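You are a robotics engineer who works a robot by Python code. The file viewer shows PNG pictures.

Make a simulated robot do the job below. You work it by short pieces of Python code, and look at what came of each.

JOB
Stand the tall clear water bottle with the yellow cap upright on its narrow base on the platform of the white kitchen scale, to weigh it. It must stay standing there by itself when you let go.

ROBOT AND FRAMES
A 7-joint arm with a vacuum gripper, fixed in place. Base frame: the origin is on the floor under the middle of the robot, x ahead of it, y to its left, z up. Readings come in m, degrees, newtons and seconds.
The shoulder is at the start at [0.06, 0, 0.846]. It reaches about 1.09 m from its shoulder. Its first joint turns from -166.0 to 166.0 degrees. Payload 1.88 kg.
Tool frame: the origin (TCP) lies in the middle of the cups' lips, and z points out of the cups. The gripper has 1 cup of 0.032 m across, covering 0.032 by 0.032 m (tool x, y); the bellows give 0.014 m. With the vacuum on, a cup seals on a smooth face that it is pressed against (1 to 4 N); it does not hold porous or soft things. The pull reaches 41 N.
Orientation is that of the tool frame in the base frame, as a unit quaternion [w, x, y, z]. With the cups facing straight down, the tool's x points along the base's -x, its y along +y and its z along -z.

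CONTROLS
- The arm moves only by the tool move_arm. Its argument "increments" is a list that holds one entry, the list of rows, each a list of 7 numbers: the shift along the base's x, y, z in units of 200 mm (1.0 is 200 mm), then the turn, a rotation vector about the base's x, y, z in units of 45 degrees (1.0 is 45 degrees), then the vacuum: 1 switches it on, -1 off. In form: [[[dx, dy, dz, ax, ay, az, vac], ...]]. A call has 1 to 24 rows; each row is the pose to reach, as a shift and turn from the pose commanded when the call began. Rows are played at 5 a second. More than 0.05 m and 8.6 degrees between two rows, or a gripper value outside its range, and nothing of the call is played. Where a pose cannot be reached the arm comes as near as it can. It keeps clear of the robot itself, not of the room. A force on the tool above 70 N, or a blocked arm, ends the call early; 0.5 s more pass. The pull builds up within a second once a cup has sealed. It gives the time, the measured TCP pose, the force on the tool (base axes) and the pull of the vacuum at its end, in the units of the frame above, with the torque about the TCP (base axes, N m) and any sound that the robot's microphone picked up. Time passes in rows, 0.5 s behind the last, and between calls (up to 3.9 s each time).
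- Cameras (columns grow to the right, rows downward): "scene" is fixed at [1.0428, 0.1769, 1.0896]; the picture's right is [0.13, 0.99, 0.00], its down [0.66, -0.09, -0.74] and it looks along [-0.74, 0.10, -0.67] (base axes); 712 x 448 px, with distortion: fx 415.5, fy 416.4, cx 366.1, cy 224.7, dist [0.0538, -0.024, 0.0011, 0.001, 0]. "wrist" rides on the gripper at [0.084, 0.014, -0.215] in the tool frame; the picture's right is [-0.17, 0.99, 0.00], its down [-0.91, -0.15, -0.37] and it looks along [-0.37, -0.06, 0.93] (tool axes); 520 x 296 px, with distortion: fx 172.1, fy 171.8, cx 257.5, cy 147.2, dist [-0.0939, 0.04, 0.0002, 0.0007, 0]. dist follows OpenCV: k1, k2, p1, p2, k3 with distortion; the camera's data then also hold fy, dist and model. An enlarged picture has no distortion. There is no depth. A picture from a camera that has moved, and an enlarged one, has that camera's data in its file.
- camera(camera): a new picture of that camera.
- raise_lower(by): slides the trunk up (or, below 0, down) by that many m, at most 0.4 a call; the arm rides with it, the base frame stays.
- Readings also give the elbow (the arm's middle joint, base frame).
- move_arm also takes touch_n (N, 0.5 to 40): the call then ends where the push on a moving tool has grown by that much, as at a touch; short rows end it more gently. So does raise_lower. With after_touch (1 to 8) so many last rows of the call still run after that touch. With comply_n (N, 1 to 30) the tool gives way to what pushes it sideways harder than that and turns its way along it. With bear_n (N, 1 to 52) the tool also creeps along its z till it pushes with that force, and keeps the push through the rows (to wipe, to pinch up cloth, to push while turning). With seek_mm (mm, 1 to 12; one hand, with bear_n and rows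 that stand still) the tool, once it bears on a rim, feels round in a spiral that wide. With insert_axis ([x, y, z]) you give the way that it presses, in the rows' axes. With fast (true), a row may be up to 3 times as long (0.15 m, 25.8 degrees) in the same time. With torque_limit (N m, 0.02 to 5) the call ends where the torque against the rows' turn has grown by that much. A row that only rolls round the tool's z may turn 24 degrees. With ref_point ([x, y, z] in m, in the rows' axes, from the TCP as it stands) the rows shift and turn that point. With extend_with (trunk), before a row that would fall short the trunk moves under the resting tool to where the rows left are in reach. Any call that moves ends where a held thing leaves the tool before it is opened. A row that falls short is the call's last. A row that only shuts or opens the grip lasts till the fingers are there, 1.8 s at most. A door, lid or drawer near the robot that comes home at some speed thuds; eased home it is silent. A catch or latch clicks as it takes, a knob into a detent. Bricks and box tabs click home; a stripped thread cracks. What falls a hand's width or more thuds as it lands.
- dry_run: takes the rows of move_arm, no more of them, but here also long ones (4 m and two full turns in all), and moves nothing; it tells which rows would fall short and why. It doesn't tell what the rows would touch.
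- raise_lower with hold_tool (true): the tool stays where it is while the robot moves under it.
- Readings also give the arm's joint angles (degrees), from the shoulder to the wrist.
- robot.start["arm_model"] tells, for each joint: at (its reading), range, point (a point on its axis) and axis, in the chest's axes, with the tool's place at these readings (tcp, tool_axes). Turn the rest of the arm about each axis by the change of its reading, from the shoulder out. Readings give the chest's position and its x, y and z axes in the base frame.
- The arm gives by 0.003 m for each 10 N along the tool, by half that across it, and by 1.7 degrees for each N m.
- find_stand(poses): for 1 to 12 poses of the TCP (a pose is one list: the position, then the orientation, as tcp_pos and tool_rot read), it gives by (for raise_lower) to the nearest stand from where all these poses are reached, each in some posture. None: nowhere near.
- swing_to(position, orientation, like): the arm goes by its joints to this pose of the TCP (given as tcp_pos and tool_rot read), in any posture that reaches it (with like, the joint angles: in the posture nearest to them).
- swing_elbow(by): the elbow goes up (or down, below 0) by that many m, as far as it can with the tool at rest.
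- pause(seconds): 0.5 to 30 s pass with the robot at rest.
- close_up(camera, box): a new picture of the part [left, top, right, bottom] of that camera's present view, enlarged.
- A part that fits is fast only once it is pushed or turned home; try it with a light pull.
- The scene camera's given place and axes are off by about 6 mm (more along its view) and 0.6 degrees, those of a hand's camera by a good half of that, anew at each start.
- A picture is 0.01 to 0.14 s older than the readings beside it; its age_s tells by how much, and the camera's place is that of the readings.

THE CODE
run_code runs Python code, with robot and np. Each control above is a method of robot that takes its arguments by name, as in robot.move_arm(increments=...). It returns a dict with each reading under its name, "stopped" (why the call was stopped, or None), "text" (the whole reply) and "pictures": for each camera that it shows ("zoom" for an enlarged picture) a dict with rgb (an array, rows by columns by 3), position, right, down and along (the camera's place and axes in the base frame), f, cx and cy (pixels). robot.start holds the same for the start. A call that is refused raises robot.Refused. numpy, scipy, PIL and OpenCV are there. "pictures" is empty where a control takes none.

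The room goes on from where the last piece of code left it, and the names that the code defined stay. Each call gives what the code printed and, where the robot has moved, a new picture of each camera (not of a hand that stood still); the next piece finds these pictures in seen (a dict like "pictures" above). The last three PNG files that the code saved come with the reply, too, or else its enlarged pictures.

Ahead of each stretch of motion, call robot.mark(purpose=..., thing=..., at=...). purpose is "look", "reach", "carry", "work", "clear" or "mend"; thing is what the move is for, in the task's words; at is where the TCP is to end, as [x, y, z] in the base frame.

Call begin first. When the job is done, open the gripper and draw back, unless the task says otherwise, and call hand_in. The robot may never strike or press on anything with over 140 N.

Request:
begin()

```text
The code runs in /workdir/runs/start0.
clock: 0.0
tcp_pos: [0.5122, 0.0359, 0.8046]
tool_rot: [0.001, 0.001, 1.0, 0.001]
ft_force: [-0.1, 0.5, -0.1]
ft_torque: [-0.01, -0.01, 0.01]
pull: 0.0
joint angles: [-4.1, 2.2, 19.5, 92.8, -22.3, 79.1, -18.4]
elbow: [0.1758, 0.0089, 1.2142]
trunk travel left (down, up): [-0.289, 0.301]
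chest position: [-0.0209, 0.0007, 0.8501]
chest axes: [[0.9997, 0.0, 0.0259], [0.0, 1.0, -0.0004], [-0.0259, 0.0004, 0.9997]]
at 0 s; pictures: scene, wrist
```

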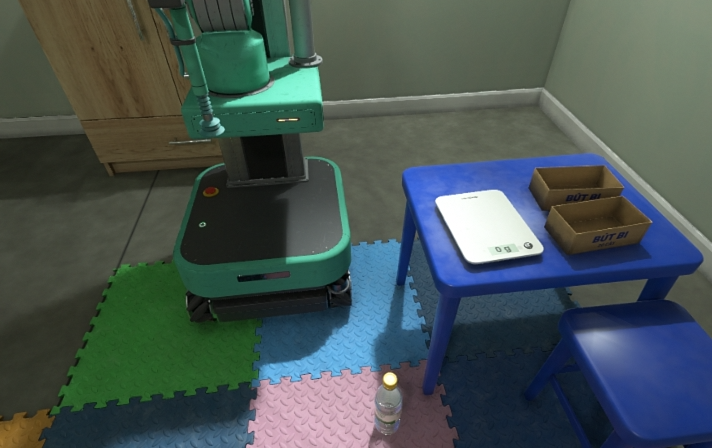

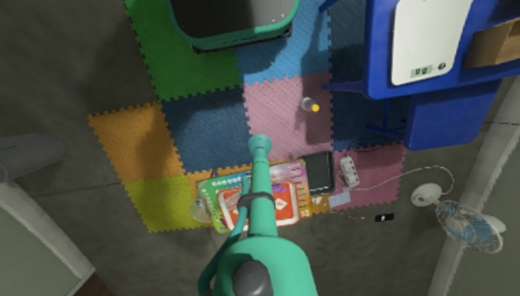

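```python
import json
print({k:(v if k not in('pictures',) else None) for k,v in robot.start.items()})
for k,p in robot.start['pictures'].items():
    print(k,{a:b for a,b in p.items() if a!='rgb'})
from PIL import Image
z1=robot.close_up(camera='scene',box=[340,360,440,448])
z2=robot.close_up(camera='scene',box=[420,170,570,280])
z3=robot.close_up(camera='wrist',box=[280,80,340,130])
for i,z in enumerate([z1,z2,z3]):
    p=z['pictures']['zoom']; print({a:b for a,b in p.items() if a!='rgb'},p['rgb'].shape)
    Image.fromarray(p['rgb']).save(f'z{i}.png')
```

```text
{'stopped': None, 'text': 'clock: 0.0\ntcp_pos: [0.5122, 0.0359, 0.8046]\ntool_rot: [0.001, 0.001, 1.0, 0.001]\nft_force: [-0.1, 0.5, -0.1]\nft_torque: [-0.01, -0.01, 0.01]\npull: 0.0\njoint angles: [-4.1, 2.2, 19.5, 92.8, -22.3, 79.1, -18.4]\nelbow: [0.1758, 0.0089, 1.2142]\ntrunk travel left (down, up): [-0.289, 0.301]\nchest position: [-0.0209, 0.0007, 0.8501]\nchest axes: [[0.9997, 0.0, 0.0259], [0.0, 1.0, -0.0004], [-0.0259, 0.0004, 0.9997]]', 'clock': 0.0, 'tcp_pos': [0.5122, 0.0359, 0.8046], 'tool_rot': [0.001, 0.001, 1.0, 0.001], 'ft_force': [-0.1, 0.5, -0.1], 'ft_torque': [-0.01, -0.01, 0.01], 'pull': 0.0, 'joint angles': [-4.1, 2.2, 19.5, 92.8, -22.3, 79.1, -18.4], 'elbow': [0.1758, 0.0089, 1.2142], 'trunk travel left (down, up)': [-0.289, 0.301], 'chest position': [-0.0209, 0.0007, 0.8501], 'chest axes': [[0.9997, 0.0, 0.0259], [0.0, 1.0, -0.0004], [-0.0259, 0.0004, 0.9997]], 'pictures': None, 'arm_model': {'at': [-4.13, 2.22, 19.48, 92.77, -22.33, 79.11, -18.37], 'range': [[-164.0, 164.0], [-84.0, 118.0], [-26.0, 95.0], [2.0, 147.0], [-164.0, 164.0], [-164.0, 164.0], [-172.0, 172.0]], 'point': [[0.0773, -0.0003, -0.1793], [0.0818, -0.0003, -0.0064], [0.0946, 0.0001, 0.1915], [0.2087, 0.008, 0.3582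], [0.3357, 0.0172, 0.3401], [0.5689, 0.0343, 0.2263], [0.5654, 0.0343, 0.1564]], 'axis': [[-0.0259, 0.0004, -0.9997], [-0.072, 0.9974, 0.0023], [-0.072, 0.9974, 0.0023], [-0.072, 0.9974, 0.0023], [0.8967, 0.0657, -0.4376], [0.2472, 0.8221, -0.5129], [-0.0506, 0.0005, -0.9987]], 'slides': [False, False, False, False, False, False, False], 'tcp': [0.5534, 0.0344, -0.0793], 'tool_axes': [[-0.9987, 0.0, 0.0506], [0.0, 1.0, 0.0005], [-0.0506, 0.0005, -0.9987]]}}
scene {'position': array([1.0428, 0.1769, 1.0896]), 'right': array([0.129 , 0.9916, 0.    ]), 'down': array([ 0.6639, -0.0863, -0.7428]), 'along': array([-0.7366,  0.0958, -0.6695]), 'f': 415.5, 'cx': 366.1, 'cy': 224.7, 'fy': 416.4, 'dist': array([ 0.0538, -0.024 ,  0.0011,  0.001 ,  0.    ]), 'model': 'radial', 'age_s': 0.095}
wrist {'position': array([0.4273, 0.049 , 1.0181]), 'right': array([1.666e-01, 9.860e-01, 6.000e-04]), 'down': array([ 0.9141, -0.1547,  0.3748]), 'along': array([ 0.3697, -0.0618, -0.9271]), 'f': 172.1, 'cx': 257.5, 'cy': 147.2, 'fy': 171.8, 'dist': array([-0.0939,  0.04  ,  0.0002,  0.0007,  0.    ]), 'model': 'radial', 'age_s': 0.103}
{'position': array([1.0428, 0.1769, 1.0896]), 'right': array([0.129 , 0.9916, 0.    ]), 'down': array([ 0.6639, -0.0863, -0.7428]), 'along': array([-0.7366,  0.0958, -0.6695]), 'f': 2178.3, 'cx': 231.9, 'cy': -702.1, 'age_s': 0.095} (449, 712, 3)
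{'position': array([1.0428, 0.1769, 1.0896]), 'right': array([0.129 , 0.9916, 0.    ]), 'down': array([ 0.6639, -0.0863, -0.7428]), 'along': array([-0.7366,  0.0958, -0.6695]), 'f': 1702.6, 'cx': -166.7, 'cy': 223.2, 'age_s': 0.095} (449, 712, 3)
{'position': array([0.4273, 0.049 , 1.0181]), 'right': array([1.666e-01, 9.860e-01, 6.000e-04]), 'down': array([ 0.9141, -0.1547,  0.3748]), 'along': array([ 0.3697, -0.0618, -0.9271]), 'f': 973.4, 'cx': -44.3, 'cy': 392.9, 'age_s': 0.103} (295, 520, 3)
at 0 s; pictures: z0.png, z1.png, z2.png
```

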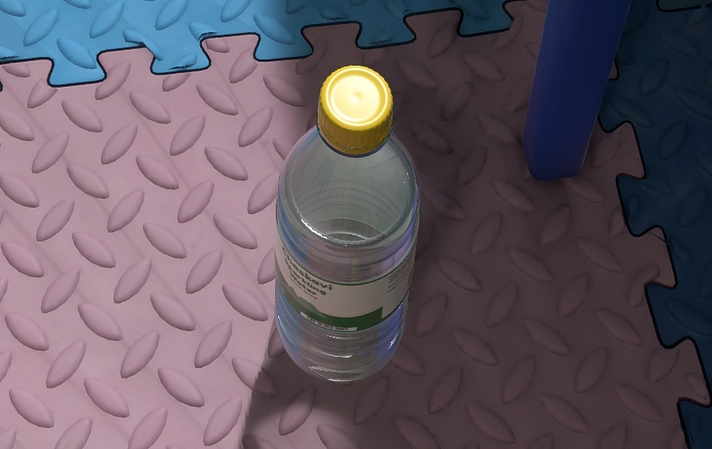

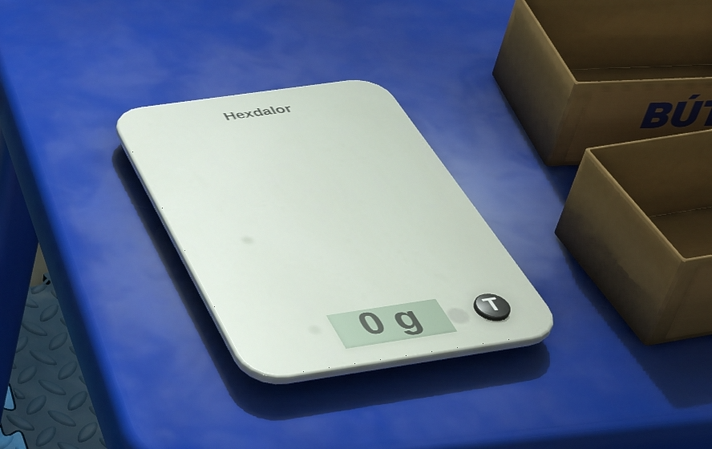

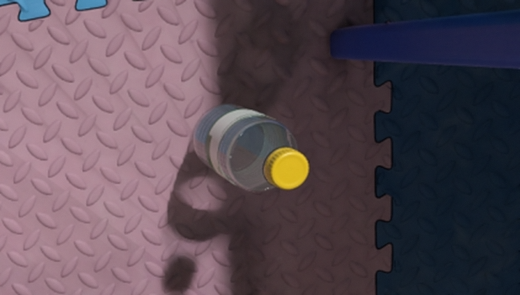

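```python
def ray(p,u,v):
    if 'dist' in p:
        import cv2
        K=np.array([[p['f'],0,p['cx']],[0,p['fy'],p['cy']],[0,0,1]])
        x,y=cv2.undistortPoints(np.array([[[u,v]]],float),K,np.array(p['dist']))[0,0]
    else:
        x=(u-p['cx'])/p['f'];y=(v-p['cy'])/p.get('fy',p['f'])
    d=np.array(p['along'])+x*np.array(p['right'])+y*np.array(p['down'])
    return np.array(p['position']),d/np.linalg.norm(d)
def tri(*rays):
    A=np.zeros((3,3));b=np.zeros(3)
    for o,d in rays:
        M=np.eye(3)-np.outer(d,d);A+=M;b+=M@o
    X=np.linalg.solve(A,b)
    return X,[float(np.linalg.norm(np.cross(X-o,d))) for o,d in rays]
def onz(r,z):
    o,d=r;return o+d*(z-o[2])/d[2]
def proj(p,X):
    d=np.array(X)-p['position'];z=d@p['along']
    return np.array([p['cx']+p['f']*(d@p['right'])/z,p['cy']+p.get('fy',p['f'])*(d@p['down'])/z])
P1,P2,P3=[z['pictures']['zoom'] for z in (z1,z2,z3)]
cap,e=tri(ray(P1,356,95),ray(P3,289.5,170));print(cap,e)
print('cap dia',np.linalg.norm(cap-P1['position'])*70/P1['f'],(cap-P1['position'])@P1['along']*70/P1['f'],(cap-P3['position'])@P3['along']*40/P3['f'])
z4=robot.close_up(camera='wrist',box=[380,0,490,100]);P4=z4['pictures']['zoom']
z5=robot.close_up(camera='scene',box=[370,365,410,395]);P5=z5['pictures']['zoom']
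Image.fromarray(P4['rgb']).resize((1040,590),Image.LANCZOS).save('a.png')
Image.fromarray(P5['rgb']).save('b.png')
print({a:b for a,b in P5.items() if a!='rgb'})
```

```text
[0.59724698 0.28957823 0.22880117] [0.0023524712048410023, 0.0023524712048409568]
cap dia 0.03135752775910344 0.02941310303557553 0.03204111795458302
{'position': array([1.0428, 0.1769, 1.0896]), 'right': array([0.129 , 0.9916, 0.    ]), 'down': array([ 0.6639, -0.0863, -0.7428]), 'along': array([-0.7366,  0.0958, -0.6695]), 'f': 6354.4, 'cx': -6.3, 'cy': -2124.8, 'age_s': 0.095}
at 0 s; pictures: a.png, b.png
```

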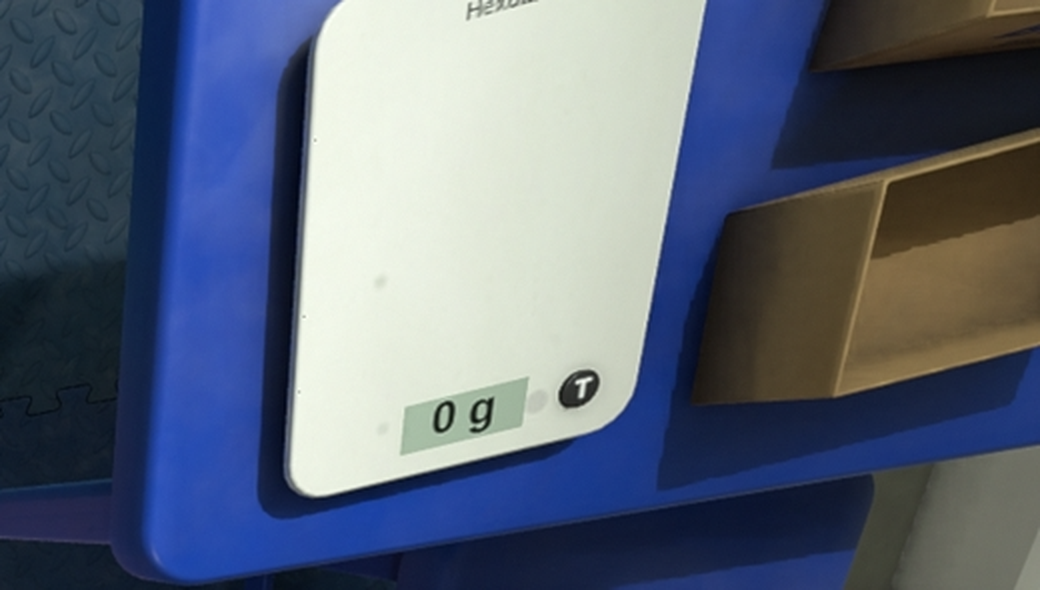

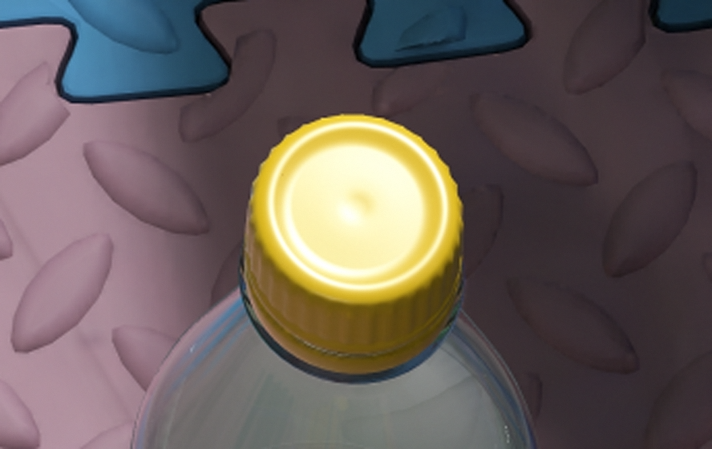

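```python
z6=robot.close_up(camera='scene',box=[170,85,250,145]);P6=z6['pictures']['zoom']
z7=robot.close_up(camera='scene',box=[355,368,425,440]);P7=z7['pictures']['zoom']
z8=robot.close_up(camera='wrist',box=[225,120,295,175]);P8=z8['pictures']['zoom']
Image.fromarray(P6['rgb']).save('a.png')
Image.fromarray(P7['rgb']).resize((1424,898),Image.LANCZOS).save('b.png')
Image.fromarray(P8['rgb']).resize((1040,590),Image.LANCZOS).save('c.png')
for P in (P6,P7,P8):print({a:b for a,b in P.items() if a!='rgb'})
# scale features
for name,a,b in [('T',(491,303),(583/2,386/2)),('spot',(247,240),(380/2,282/2)),('dispTL',(327,315),(405/2,407/2)),('dispTR',(435,298),(528/2,377/2)),('dispBR',(458,331),(522/2,424/2)),('dispBL',(346,349),(400/2,455/2))]:
    print(name,tri(ray(P2,*a),ray(P4,*b)))
print(proj(P6,robot.start['tcp_pos']),proj(P8,robot.start['tcp_pos'])*2)
```

```text
{'position': array([1.0428, 0.1769, 1.0896]), 'right': array([0.129 , 0.9916, 0.    ]), 'down': array([ 0.6639, -0.0863, -0.7428]), 'along': array([-0.7366,  0.0958, -0.6695]), 'f': 3133.9, 'cx': 1522.4, 'cy': 1043.5, 'age_s': 0.095}
{'position': array([1.0428, 0.1769, 1.0896]), 'right': array([0.129 , 0.9916, 0.    ]), 'down': array([ 0.6639, -0.0863, -0.7428]), 'along': array([-0.7366,  0.0958, -0.6695]), 'f': 2662.4, 'cx': 204.4, 'cy': -908.5, 'age_s': 0.095}
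{'position': array([0.4273, 0.049 , 1.0181]), 'right': array([1.666e-01, 9.860e-01, 6.000e-04]), 'down': array([ 0.9141, -0.1547,  0.3748]), 'along': array([ 0.3697, -0.0618, -0.9271]), 'f': 916.0, 'cx': 246.7, 'cy': 146.2, 'age_s': 0.103}
T (array([0.4771835 , 0.58776362, 0.4842375 ]), [0.002400368405368683, 0.002400368405368536])
spot (array([0.41267972, 0.48135928, 0.48124635]), [0.002414431738609341, 0.002414431738609135])
dispTL (array([0.47244016, 0.50376638, 0.48139112]), [0.0021035885900720615, 0.002103588590071775])
dispTR (array([0.46838741, 0.56202666, 0.48208134]), [0.0020426690057215604, 0.0020426690057216194])
dispBR (array([0.49082343, 0.56539193, 0.48047888]), [0.0021268316554174114, 0.002126831655417309])
dispBL (array([0.49572159, 0.5055673 , 0.4807458 ]), [0.002337502696175452, 0.0023375026961754597])
[373.60602969 335.24148579] [502.15381119 289.32608794]
at 0 s; pictures: a.png, b.png, c.png
```

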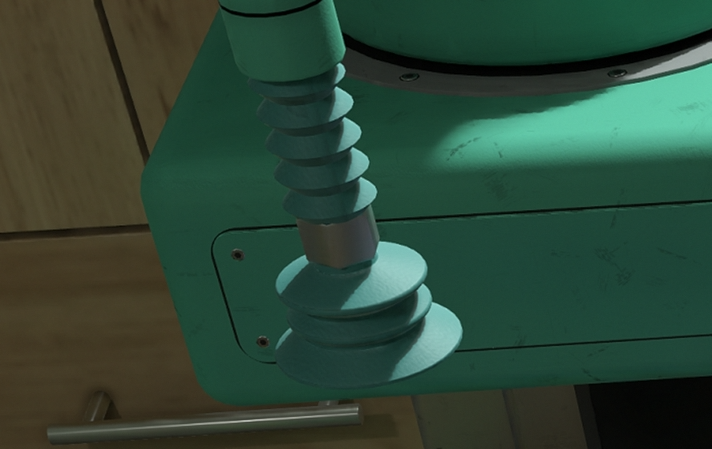

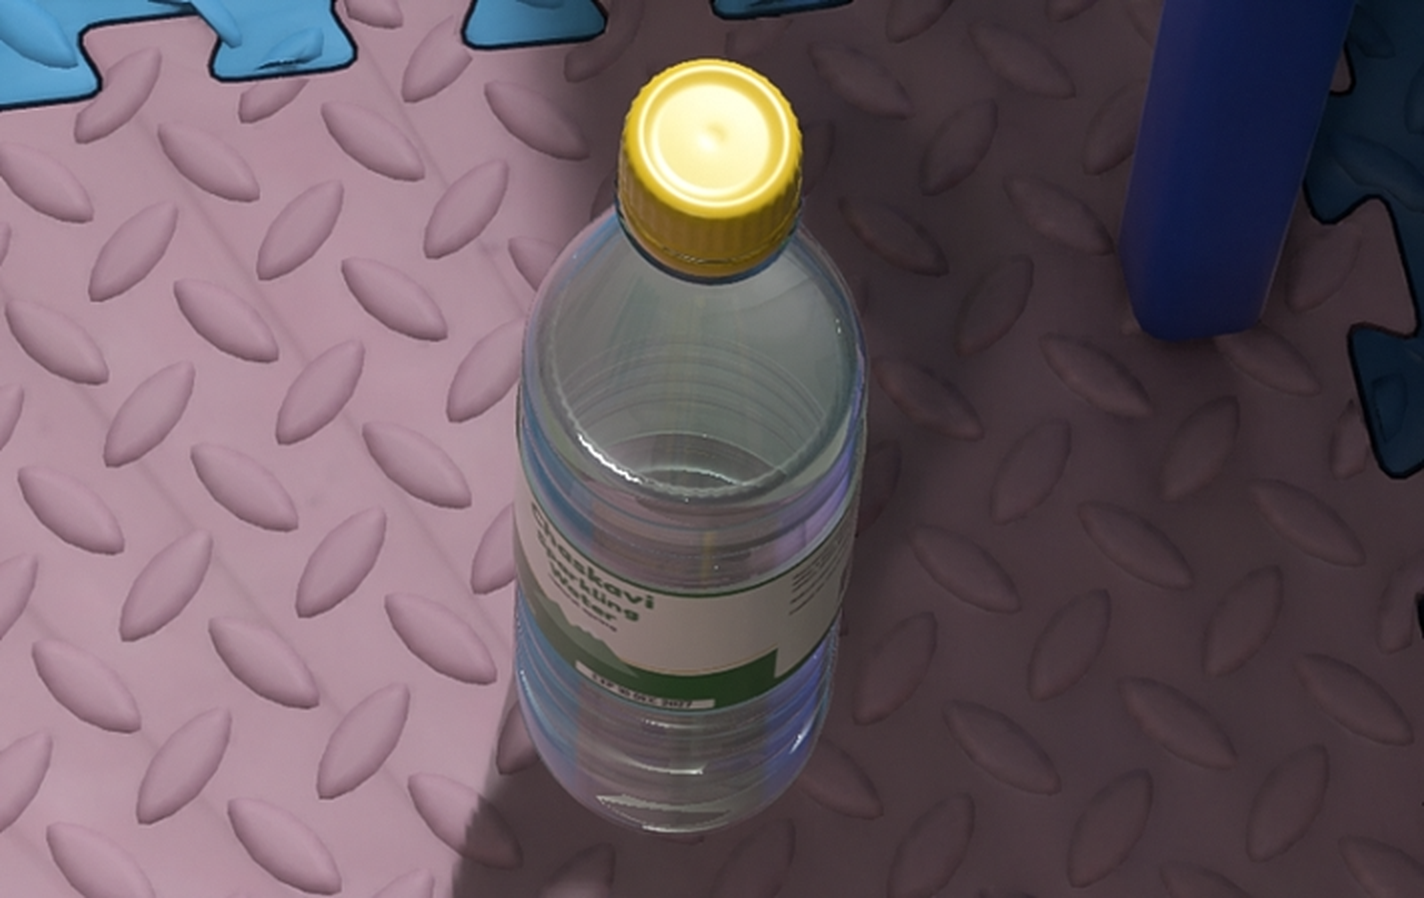

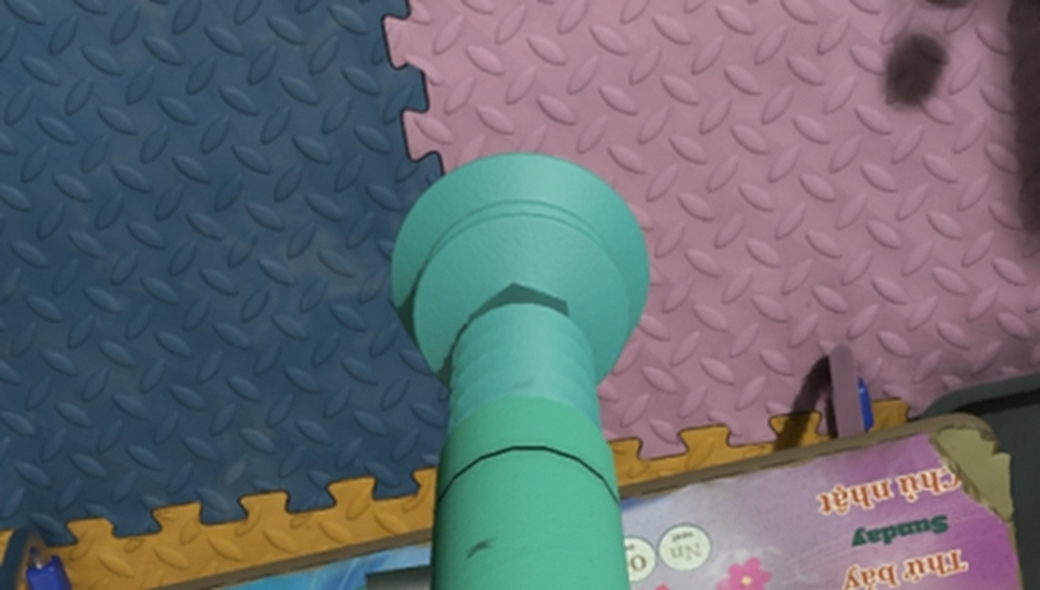

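```python
S=robot.start['pictures']['scene'];W=robot.start['pictures']['wrist']
for n,uv in [('tabFL',(403,170)),('tabNL',(437,288)),('tabNR',(703,262)),('tabFR',(600,154))]:
    print(n,onz(ray(S,*uv),0.46))
for n,uv in [('FL',(109,110)),('FR',(375,77)),('NR',(566,337)),('NL',(254,384))]:
    print('scale',n,onz(ray(P2,*uv),0.4815))
print('leg',tri(ray(P1,530,172),ray(P3,333,55)))
print('mat',tri(ray(P1,357,49),ray(P3,333,55))[1])
from scipy.spatial.transform import Rotation as R
cur=np.array(robot.start['tcp_pos'])
def row(p,c,rv=(0,0,0),vac=-1): return list((np.array(p)-c)/0.2)+list(np.array(rv)/45.)+[vac]
pts=[[0.57,0.2,0.55],[0.597,0.29,0.30],[0.597,0.29,0.215],[0.597,0.29,0.76],[0.39,0.52,0.76],[0.39,0.52,0.69]]
print(robot.dry_run(increments=[[row(p,cur) for p in pts]])['text'])
print(robot.find_stand(poses=[p+[0,0,1,0] for p in pts])['text'])
```

```text
tabFL [0.14875177 0.39158938 0.46      ]
tabNL [0.54835553 0.37923545 0.46      ]
tabNR [0.54755231 0.92438193 0.46      ]
tabFR [0.14610626 0.9384114  0.46      ]
scale FL [0.2976694  0.43392848 0.4815    ]
scale FR [0.28727345 0.59724579 0.4815    ]
scale NR [0.50440694 0.61386292 0.4815    ]
scale NL [0.51496498 0.45039933 0.4815    ]
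leg (array([0.53905458, 0.39943469, 0.01591537]), [0.004138298368869487, 0.0041382983688694076])
mat [0.026502828747532223, 0.02650282874753231]
every row is in reach
by: 0.0
at 0 s; pictures: scene, wrist
```

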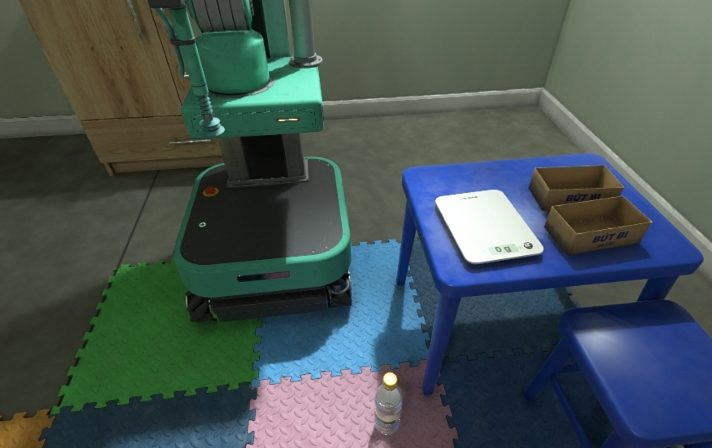

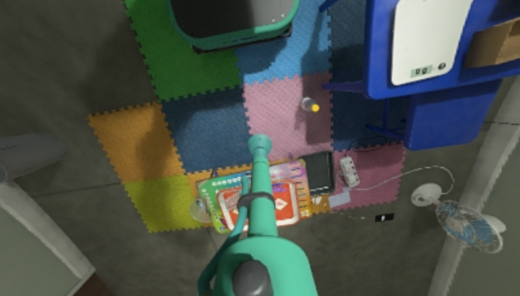

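```python
def q2R(q): return R.from_quat([q[1],q[2],q[3],q[0]])
Rdown=q2R([0,0,1,0])
cmd_p=np.array(robot.start['tcp_pos']);cmd_R=q2R(robot.start['tool_rot'])
def prof(n,a=0.25):
    t=np.linspace(0,1,2001);v=np.minimum(1,np.minimum(t/a,(1-t)/a));v=0.5-0.5*np.cos(np.pi*v)
    s=np.cumsum(v);s/=s[-1]
    return np.interp(np.arange(1,n+1)/n,t,s)
def line_rows(p,Rt,n,vac,a=0.25):
    rv=np.degrees((Rt*cmd_R.inv()).as_rotvec())
    return [[float(x) for x in list((np.array(p)-cmd_p)*s/0.2)+list(rv*s/45)+[vac]] for s in prof(n,a)]
Rg=R.from_euler('z',30,degrees=True)*Rdown
tgt=np.array([0.597,0.290,0.275])
rows=line_rows(tgt,Rg,18,-1)
robot.mark(purpose='reach',thing='water bottle with the yellow cap',at=[0.597,0.290,0.229])
r=robot.move_arm(increments=[rows]);print(r['text'])
cmd_p=tgt.copy();cmd_R=Rg
za=robot.close_up(camera='scene',box=[360,340,425,400]);PA=za['pictures']['zoom']
zb=robot.close_up(camera='wrist',box=[225,110,295,170]);PB=zb['pictures']['zoom']
Image.fromarray(PA['rgb']).resize((1424,898),Image.LANCZOS).save('a.png')
Image.fromarray(PB['rgb']).resize((1560,885),Image.LANCZOS).save('b.png')
for P in (PA,PB):print({a:b for a,b in P.items() if a!='rgb'})
```

```text
clock: 4.6
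tcp_pos: [0.5993, 0.288, 0.2722]
tool_rot: [0.002, -0.259, 0.966, -0.003]
ft_force: [-0.6, -0.1, -0.8]
ft_torque: [-0.04, -0.01, -0.01]
pull: 0.1
joint angles: [-27.7, 69.0, 27.8, 49.4, -9.7, 40.5, -13.4]
elbow: [0.3958, 0.175, 0.8571]
joints allow a turn about the tool's z of: [180.0, -160.0]
trunk travel left (down, up): [-0.289, 0.301]
chest position: [-0.0215, 0.0004, 0.8502]
chest axes: [[0.9997, 0.0, 0.0253], [0.0, 1.0, -0.001], [-0.0253, 0.001, 0.9997]]
{'position': array([1.0428, 0.1769, 1.0896]), 'right': array([0.129 , 0.9916, 0.    ]), 'down': array([ 0.6639, -0.0863, -0.7428]), 'along': array([-0.7366,  0.0958, -0.6695]), 'f': 3172.8, 'cx': 155.5, 'cy': -873.3, 'age_s': 0.098}
{'position': array([0.5174, 0.26  , 0.4854]), 'right': array([-0.3484,  0.9374, -0.0048]), 'down': array([0.8676, 0.3244, 0.3768]), 'along': array([ 0.3548,  0.1271, -0.9263]), 'f': 840.7, 'cx': 247.5, 'cy': 183.3, 'age_s': 0.106}
at 5 s; pictures: scene, wrist, a.png, b.png
```

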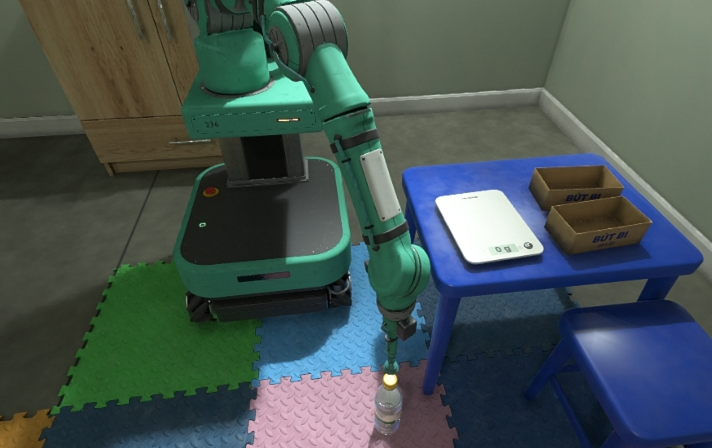

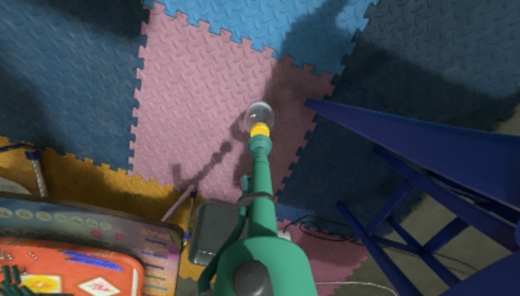

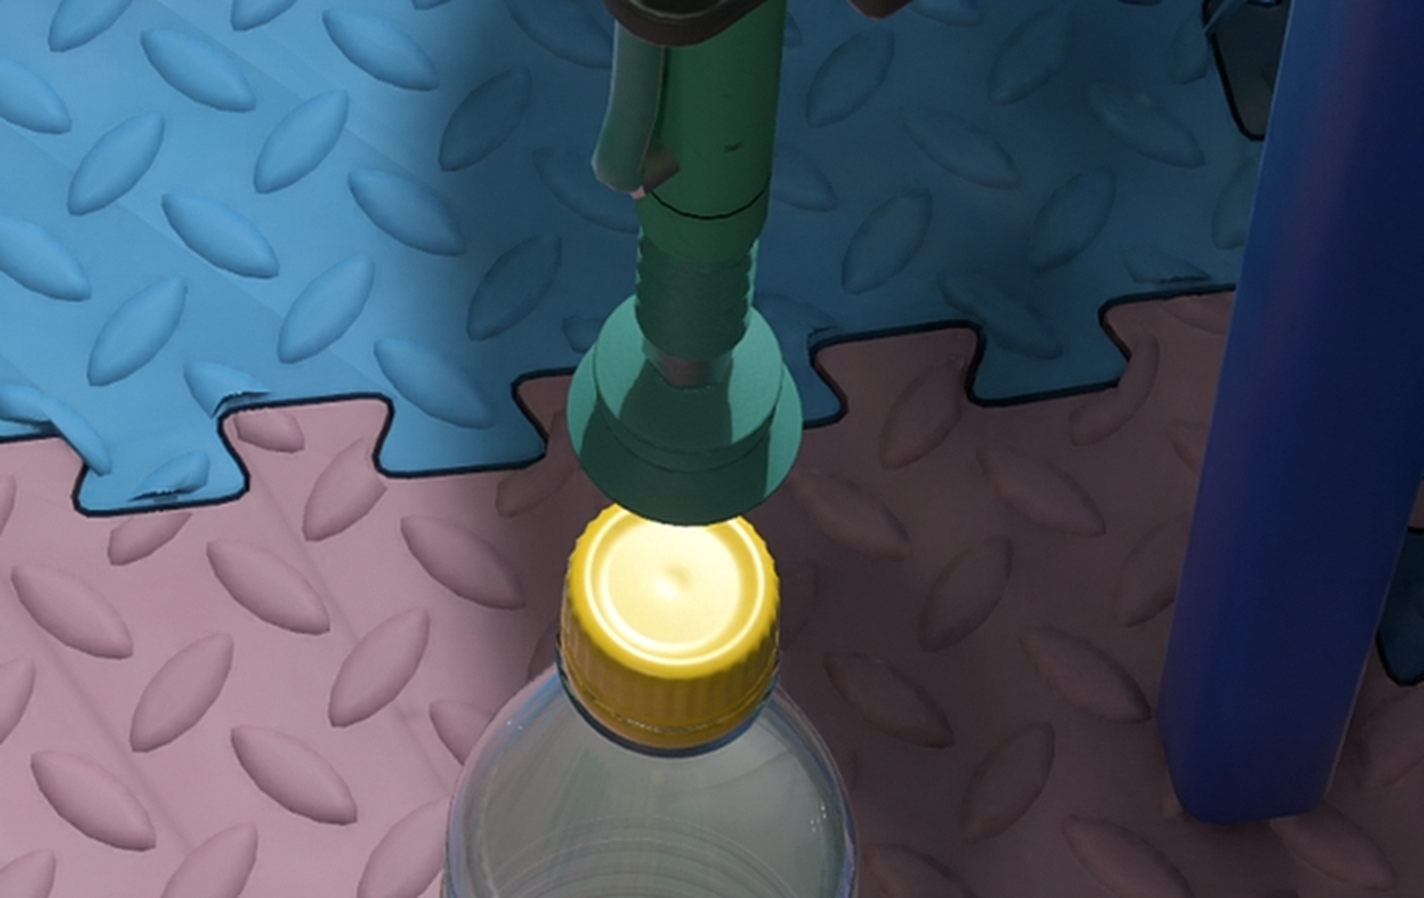

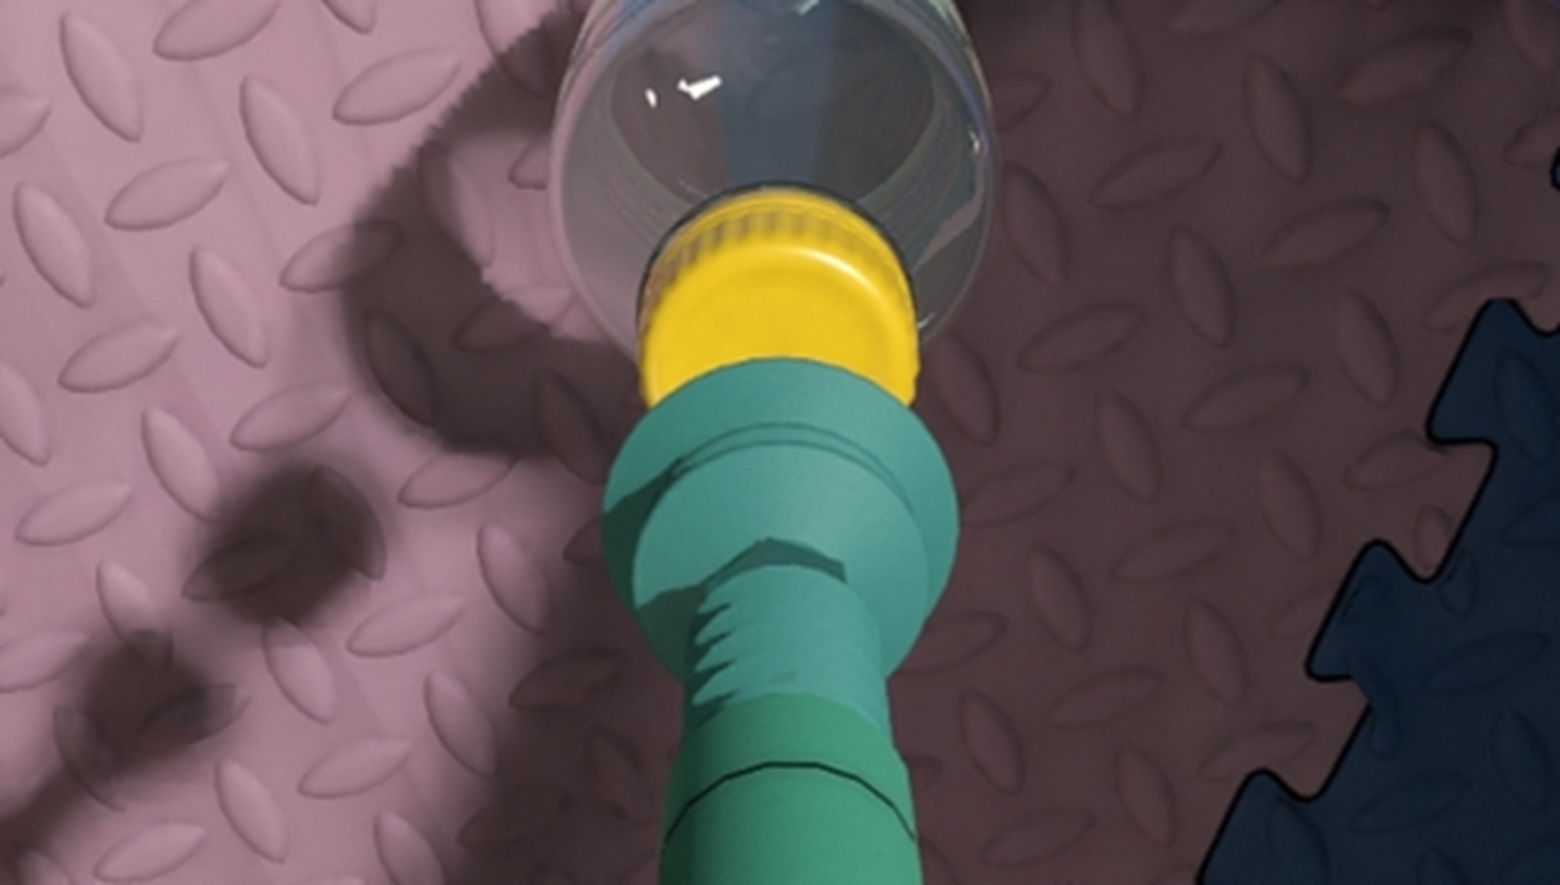

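```python
from PIL import ImageDraw
print(robot.camera(camera='wrist')['text'])
cupX,e1=tri(ray(PA,685/2-.25,416/2-.25),ray(PB,781/3-.33,521/3-.33))
capX,e2=tri(ray(PA,674/2-.25,577/2-.25),ray(PB,779/3-.33,376/3-.33))
print(cupX,e1,capX,e2,capX-cupX)
def circ(P,X,rad,sc,dr,col,off=(0,0)):
    pts=[tuple((proj(P,np.array(X)+rad*np.array([np.cos(t),np.sin(t),0]))+0.5)*sc-0.5+np.array(off)) for t in np.linspace(0,2*np.pi,73)]
    for p in pts: dr.ellipse([p[0]-1,p[1]-1,p[0]+1,p[1]+1],fill=col)
for P,sc,fn,c1,c2 in((PA,2,'a',(685,416),(674,577)),(PB,3,'b',(781,521),(779,376))):
    im=Image.fromarray(P['rgb']);im=im.resize((im.width*sc,im.height*sc),Image.LANCZOS);dr=ImageDraw.Draw(im)
    off=np.array(c1)-((proj(P,cupX)+.5)*sc-.5)
    circ(P,cupX,0.016,sc,dr,'red',off)
    circ(P,capX,0.0125,sc,dr,'blue',off);circ(P,capX-[0,0,.002],0.015,sc,dr,'magenta',off)
    im.save(fn+'.png')
```

```text
taken
[0.59588845 0.28975473 0.26988919] [0.00198833565437767, 0.001988335654377728] [0.59638953 0.2899956  0.22541538] [0.002142622773629707, 0.002142622773629579] [ 0.00050108  0.00024087 -0.04447381]
at 5 s; pictures: a.png, b.png
```

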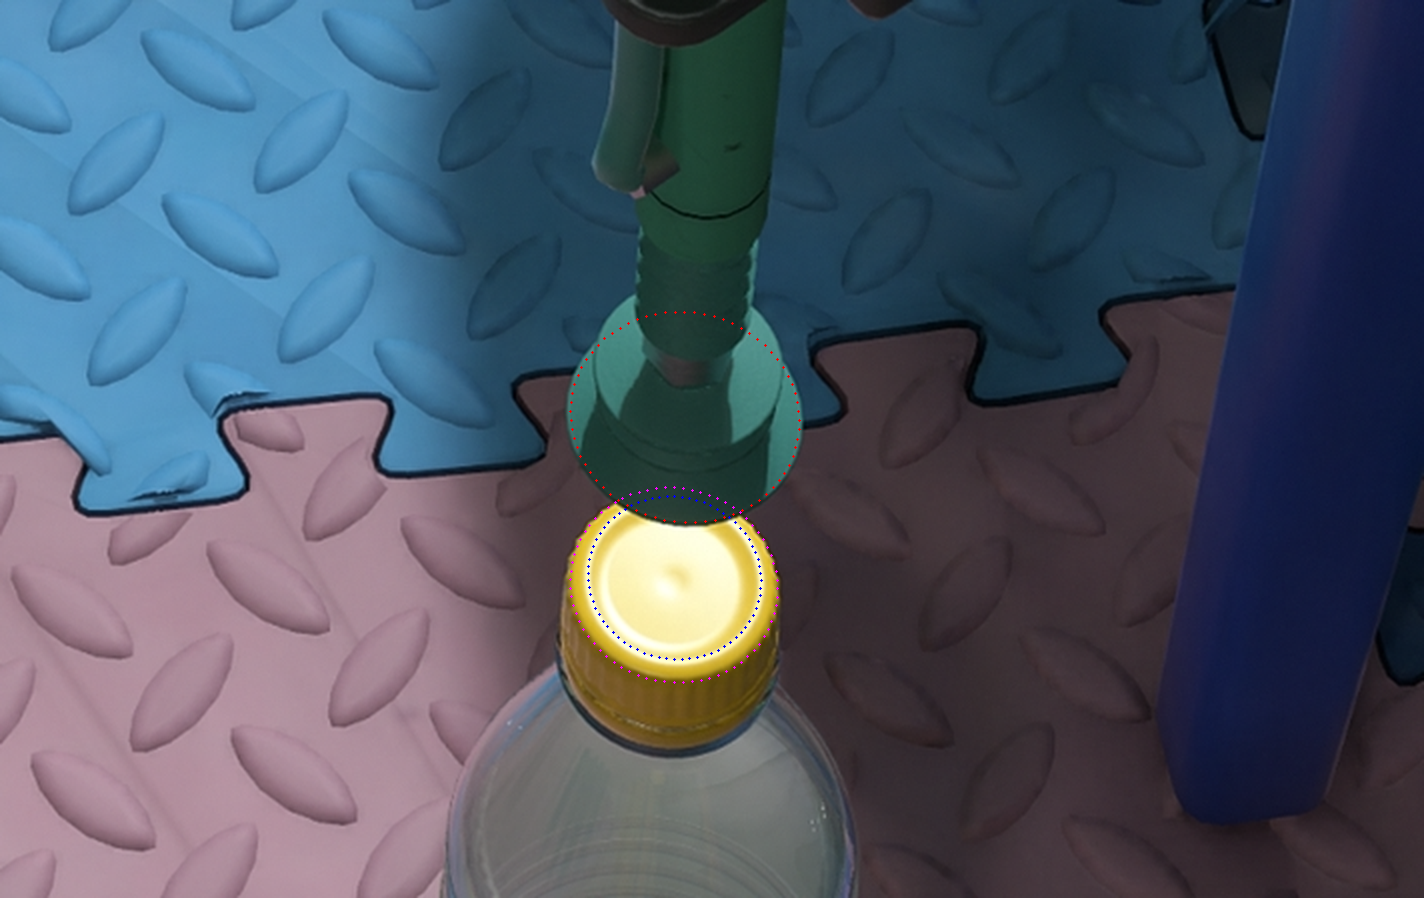

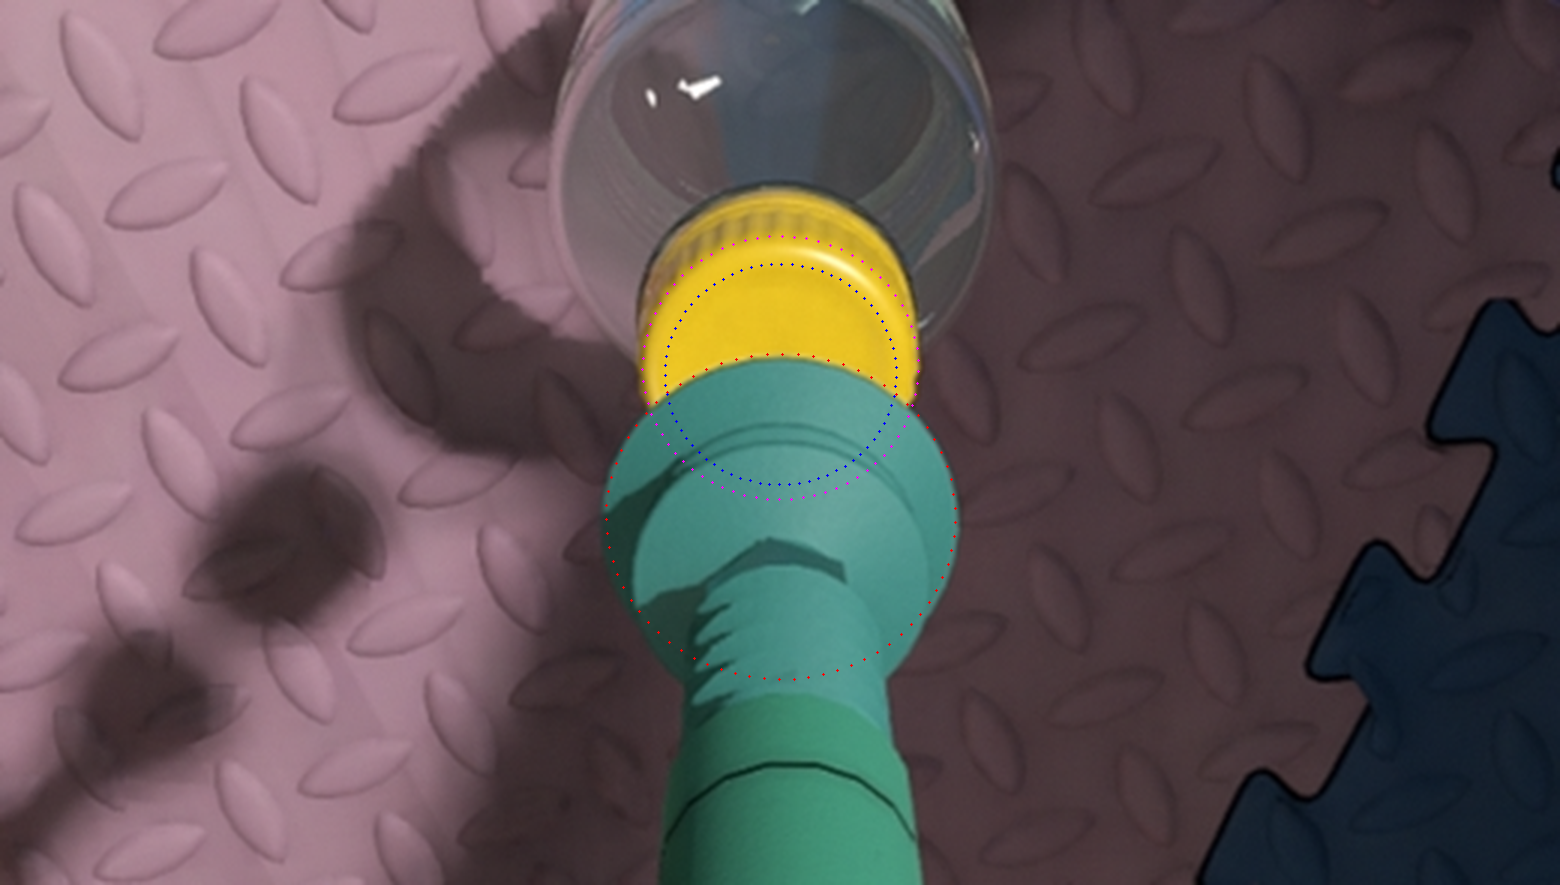

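```python
dz=list(np.arange(1,9)*0.005)+list(0.040+np.arange(1,9)*0.002)
rows=[[0.0003*min(1,d/0.03)/0.2,0.0001*min(1,d/0.03)/0.2,-d/0.2,0,0,0,(1 if d>0.043 else -1)] for d in dz]
robot.mark(purpose='reach',thing='water bottle with the yellow cap',at=[0.5996,0.288,0.225])
r=robot.move_arm(increments=[rows],touch_n=3.0);print(r['text'])
za=robot.close_up(camera='scene',box=[360,350,425,410]);PA=za['pictures']['zoom']
zb=robot.close_up(camera='wrist',box=[225,110,295,170]);PB=zb['pictures']['zoom']
```

```text
clock: 7.5
tcp_pos: [0.5993, 0.2877, 0.2269]
tool_rot: [0.001, -0.259, 0.966, -0.003]
ft_force: [1.3, 0.5, -0.5]
ft_torque: [0.04, 0.06, 0.03]
pull: 40.4
joint angles: [-27.6, 76.8, 25.7, 43.9, -9.5, 40.3, -13.6]
elbow: [0.3957, 0.1735, 0.8101]
joints allow a turn about the tool's z of: [180.0, -160.0]
trunk travel left (down, up): [-0.289, 0.301]
chest position: [-0.0217, 0.0008, 0.8505]
chest axes: [[0.9996, 0.0, 0.0265], [0.0, 1.0, -0.0005], [-0.0265, 0.0005, 0.9996]]
stopped in row 12: the force on the tool changed by as much as was asked; the commanded pose now lies on the row's line, as far along as the tool got
at 8 s; pictures: scene, wrist, 019_zoom.png, 020_zoom.png
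```

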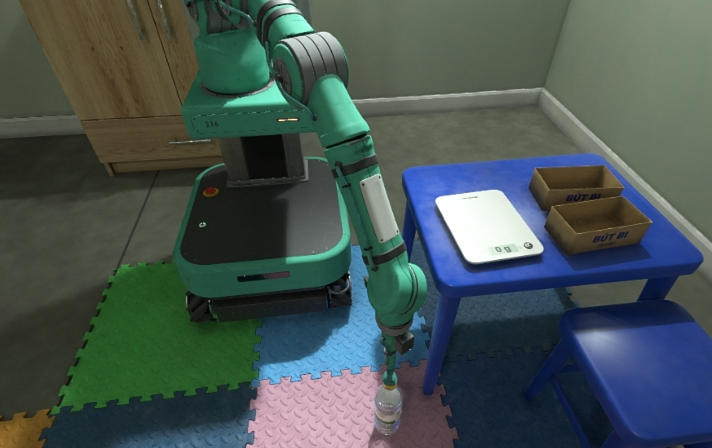

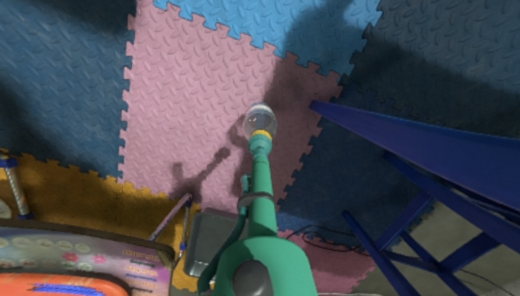

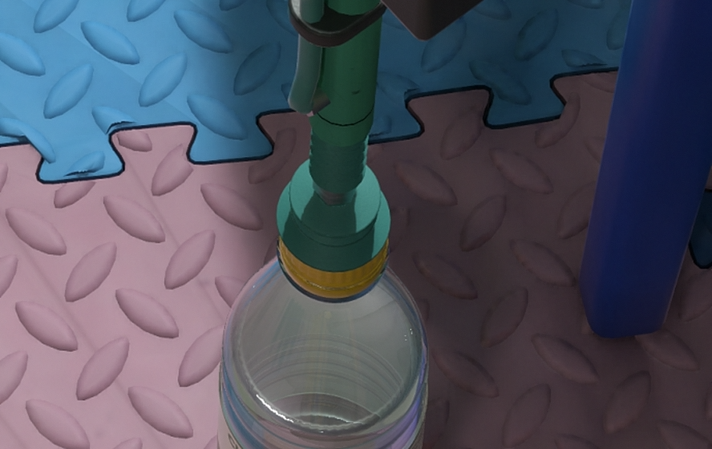

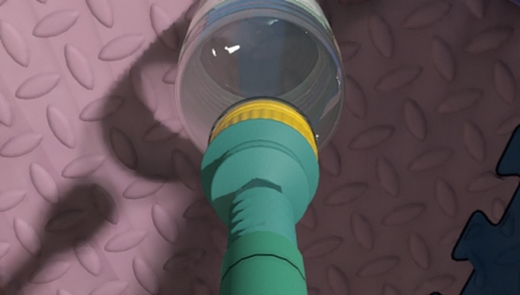

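```python
p0=np.array(r['tcp_pos']);goal=np.array([0.392,0.521,0.745])
def bez(P,n=200):
    t=np.linspace(0,1,n)[:,None];P=[np.array(p) for p in P]
    return (1-t)**3*P[0]+3*(1-t)**2*t*P[1]+3*(1-t)*t**2*P[2]+t**3*P[3]
h=goal-p0;h[2]=0;L=np.linalg.norm(h);u=h/L
def pt(s,z): return np.array([p0[0],p0[1],0])+u*s+[0,0,z]
path=np.vstack([np.linspace(p0,pt(0,0.65),200),bez([pt(0,0.65),pt(0,0.72),pt(0.05,0.775),pt(0.13,0.775)])[1:],bez([pt(0.13,0.775),pt(0.21,0.775),pt(L-0.02,0.775),pt(L,0.745)])[1:]])
s=np.r_[0,np.cumsum(np.linalg.norm(np.diff(path,axis=0),axis=1))]
ss=prof(24,0.24)*s[-1]
wp=np.stack([np.interp(ss,s,path[:,i]) for i in range(3)],1)
print(np.round(wp,3),np.linalg.norm(np.diff(wp,axis=0),axis=1).max())
rows=[[float(x) for x in (p-p0)/0.2]+[0,0,0,1] for p in wp]
d=robot.dry_run(increments=[rows]);print(d['text'])
if 'every row is in reach' in d['text']:
    robot.mark(purpose='carry',thing='water bottle with the yellow cap, to the platform of the kitchen scale',at=[0.392,0.521,0.70])
    r=robot.move_arm(increments=[rows]);print(r['text'])
    za=robot.close_up(camera='scene',box=[420,90,600,280]);PA=za['pictures']['zoom']
    zb=robot.close_up(camera='wrist',box=[195,60,325,180]);PB=zb['pictures']['zoom']
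    Image.fromarray(PA['rgb']).resize((1424,898),Image.LANCZOS).save('a.png')
    Image.fromarray(PB['rgb']).resize((1560,885),Image.LANCZOS).save('b.png')
```

```text
[[0.599 0.288 0.228]
 [0.599 0.288 0.235]
 [0.599 0.288 0.253]
 [0.599 0.288 0.283]
 [0.599 0.288 0.322]
 [0.599 0.288 0.366]
 [0.599 0.288 0.411]
 [0.599 0.288 0.456]
 [0.599 0.288 0.5  ]
 [0.599 0.288 0.545]
 [0.599 0.288 0.59 ]
 [0.599 0.288 0.634]
 [0.597 0.29  0.679]
 [0.586 0.303 0.72 ]
 [0.566 0.326 0.752]
 [0.539 0.356 0.77 ]
 [0.509 0.389 0.775]
 [0.48  0.422 0.775]
 [0.45  0.455 0.773]
 [0.425 0.484 0.768]
 [0.406 0.506 0.76 ]
 [0.396 0.517 0.751]
 [0.392 0.521 0.746]
 [0.392 0.521 0.745]] 0.044653719833339656
every row is in reach
clock: 13.1
tcp_pos: [0.3924, 0.5206, 0.7445]
tool_rot: [0.0, -0.259, 0.966, 0.0]
ft_force: [-0.1, -0.6, -5.3]
ft_torque: [0.0, 0.02, 0.01]
pull: 40.8
joint angles: [-55.4, 28.3, 16.4, 66.0, -22.6, 83.3, 0.9]
elbow: [0.2079, 0.2171, 1.1339]
joints allow a turn about the tool's z of: [170.0, -170.0]
trunk travel left (down, up): [-0.289, 0.301]
chest position: [-0.0218, 0.0008, 0.8505]
chest axes: [[0.9996, 0.0, 0.0266], [0.0, 1.0, -0.0005], [-0.0266, 0.0005, 0.9996]]
at 13 s; pictures: scene, wrist, a.png, b.png
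```

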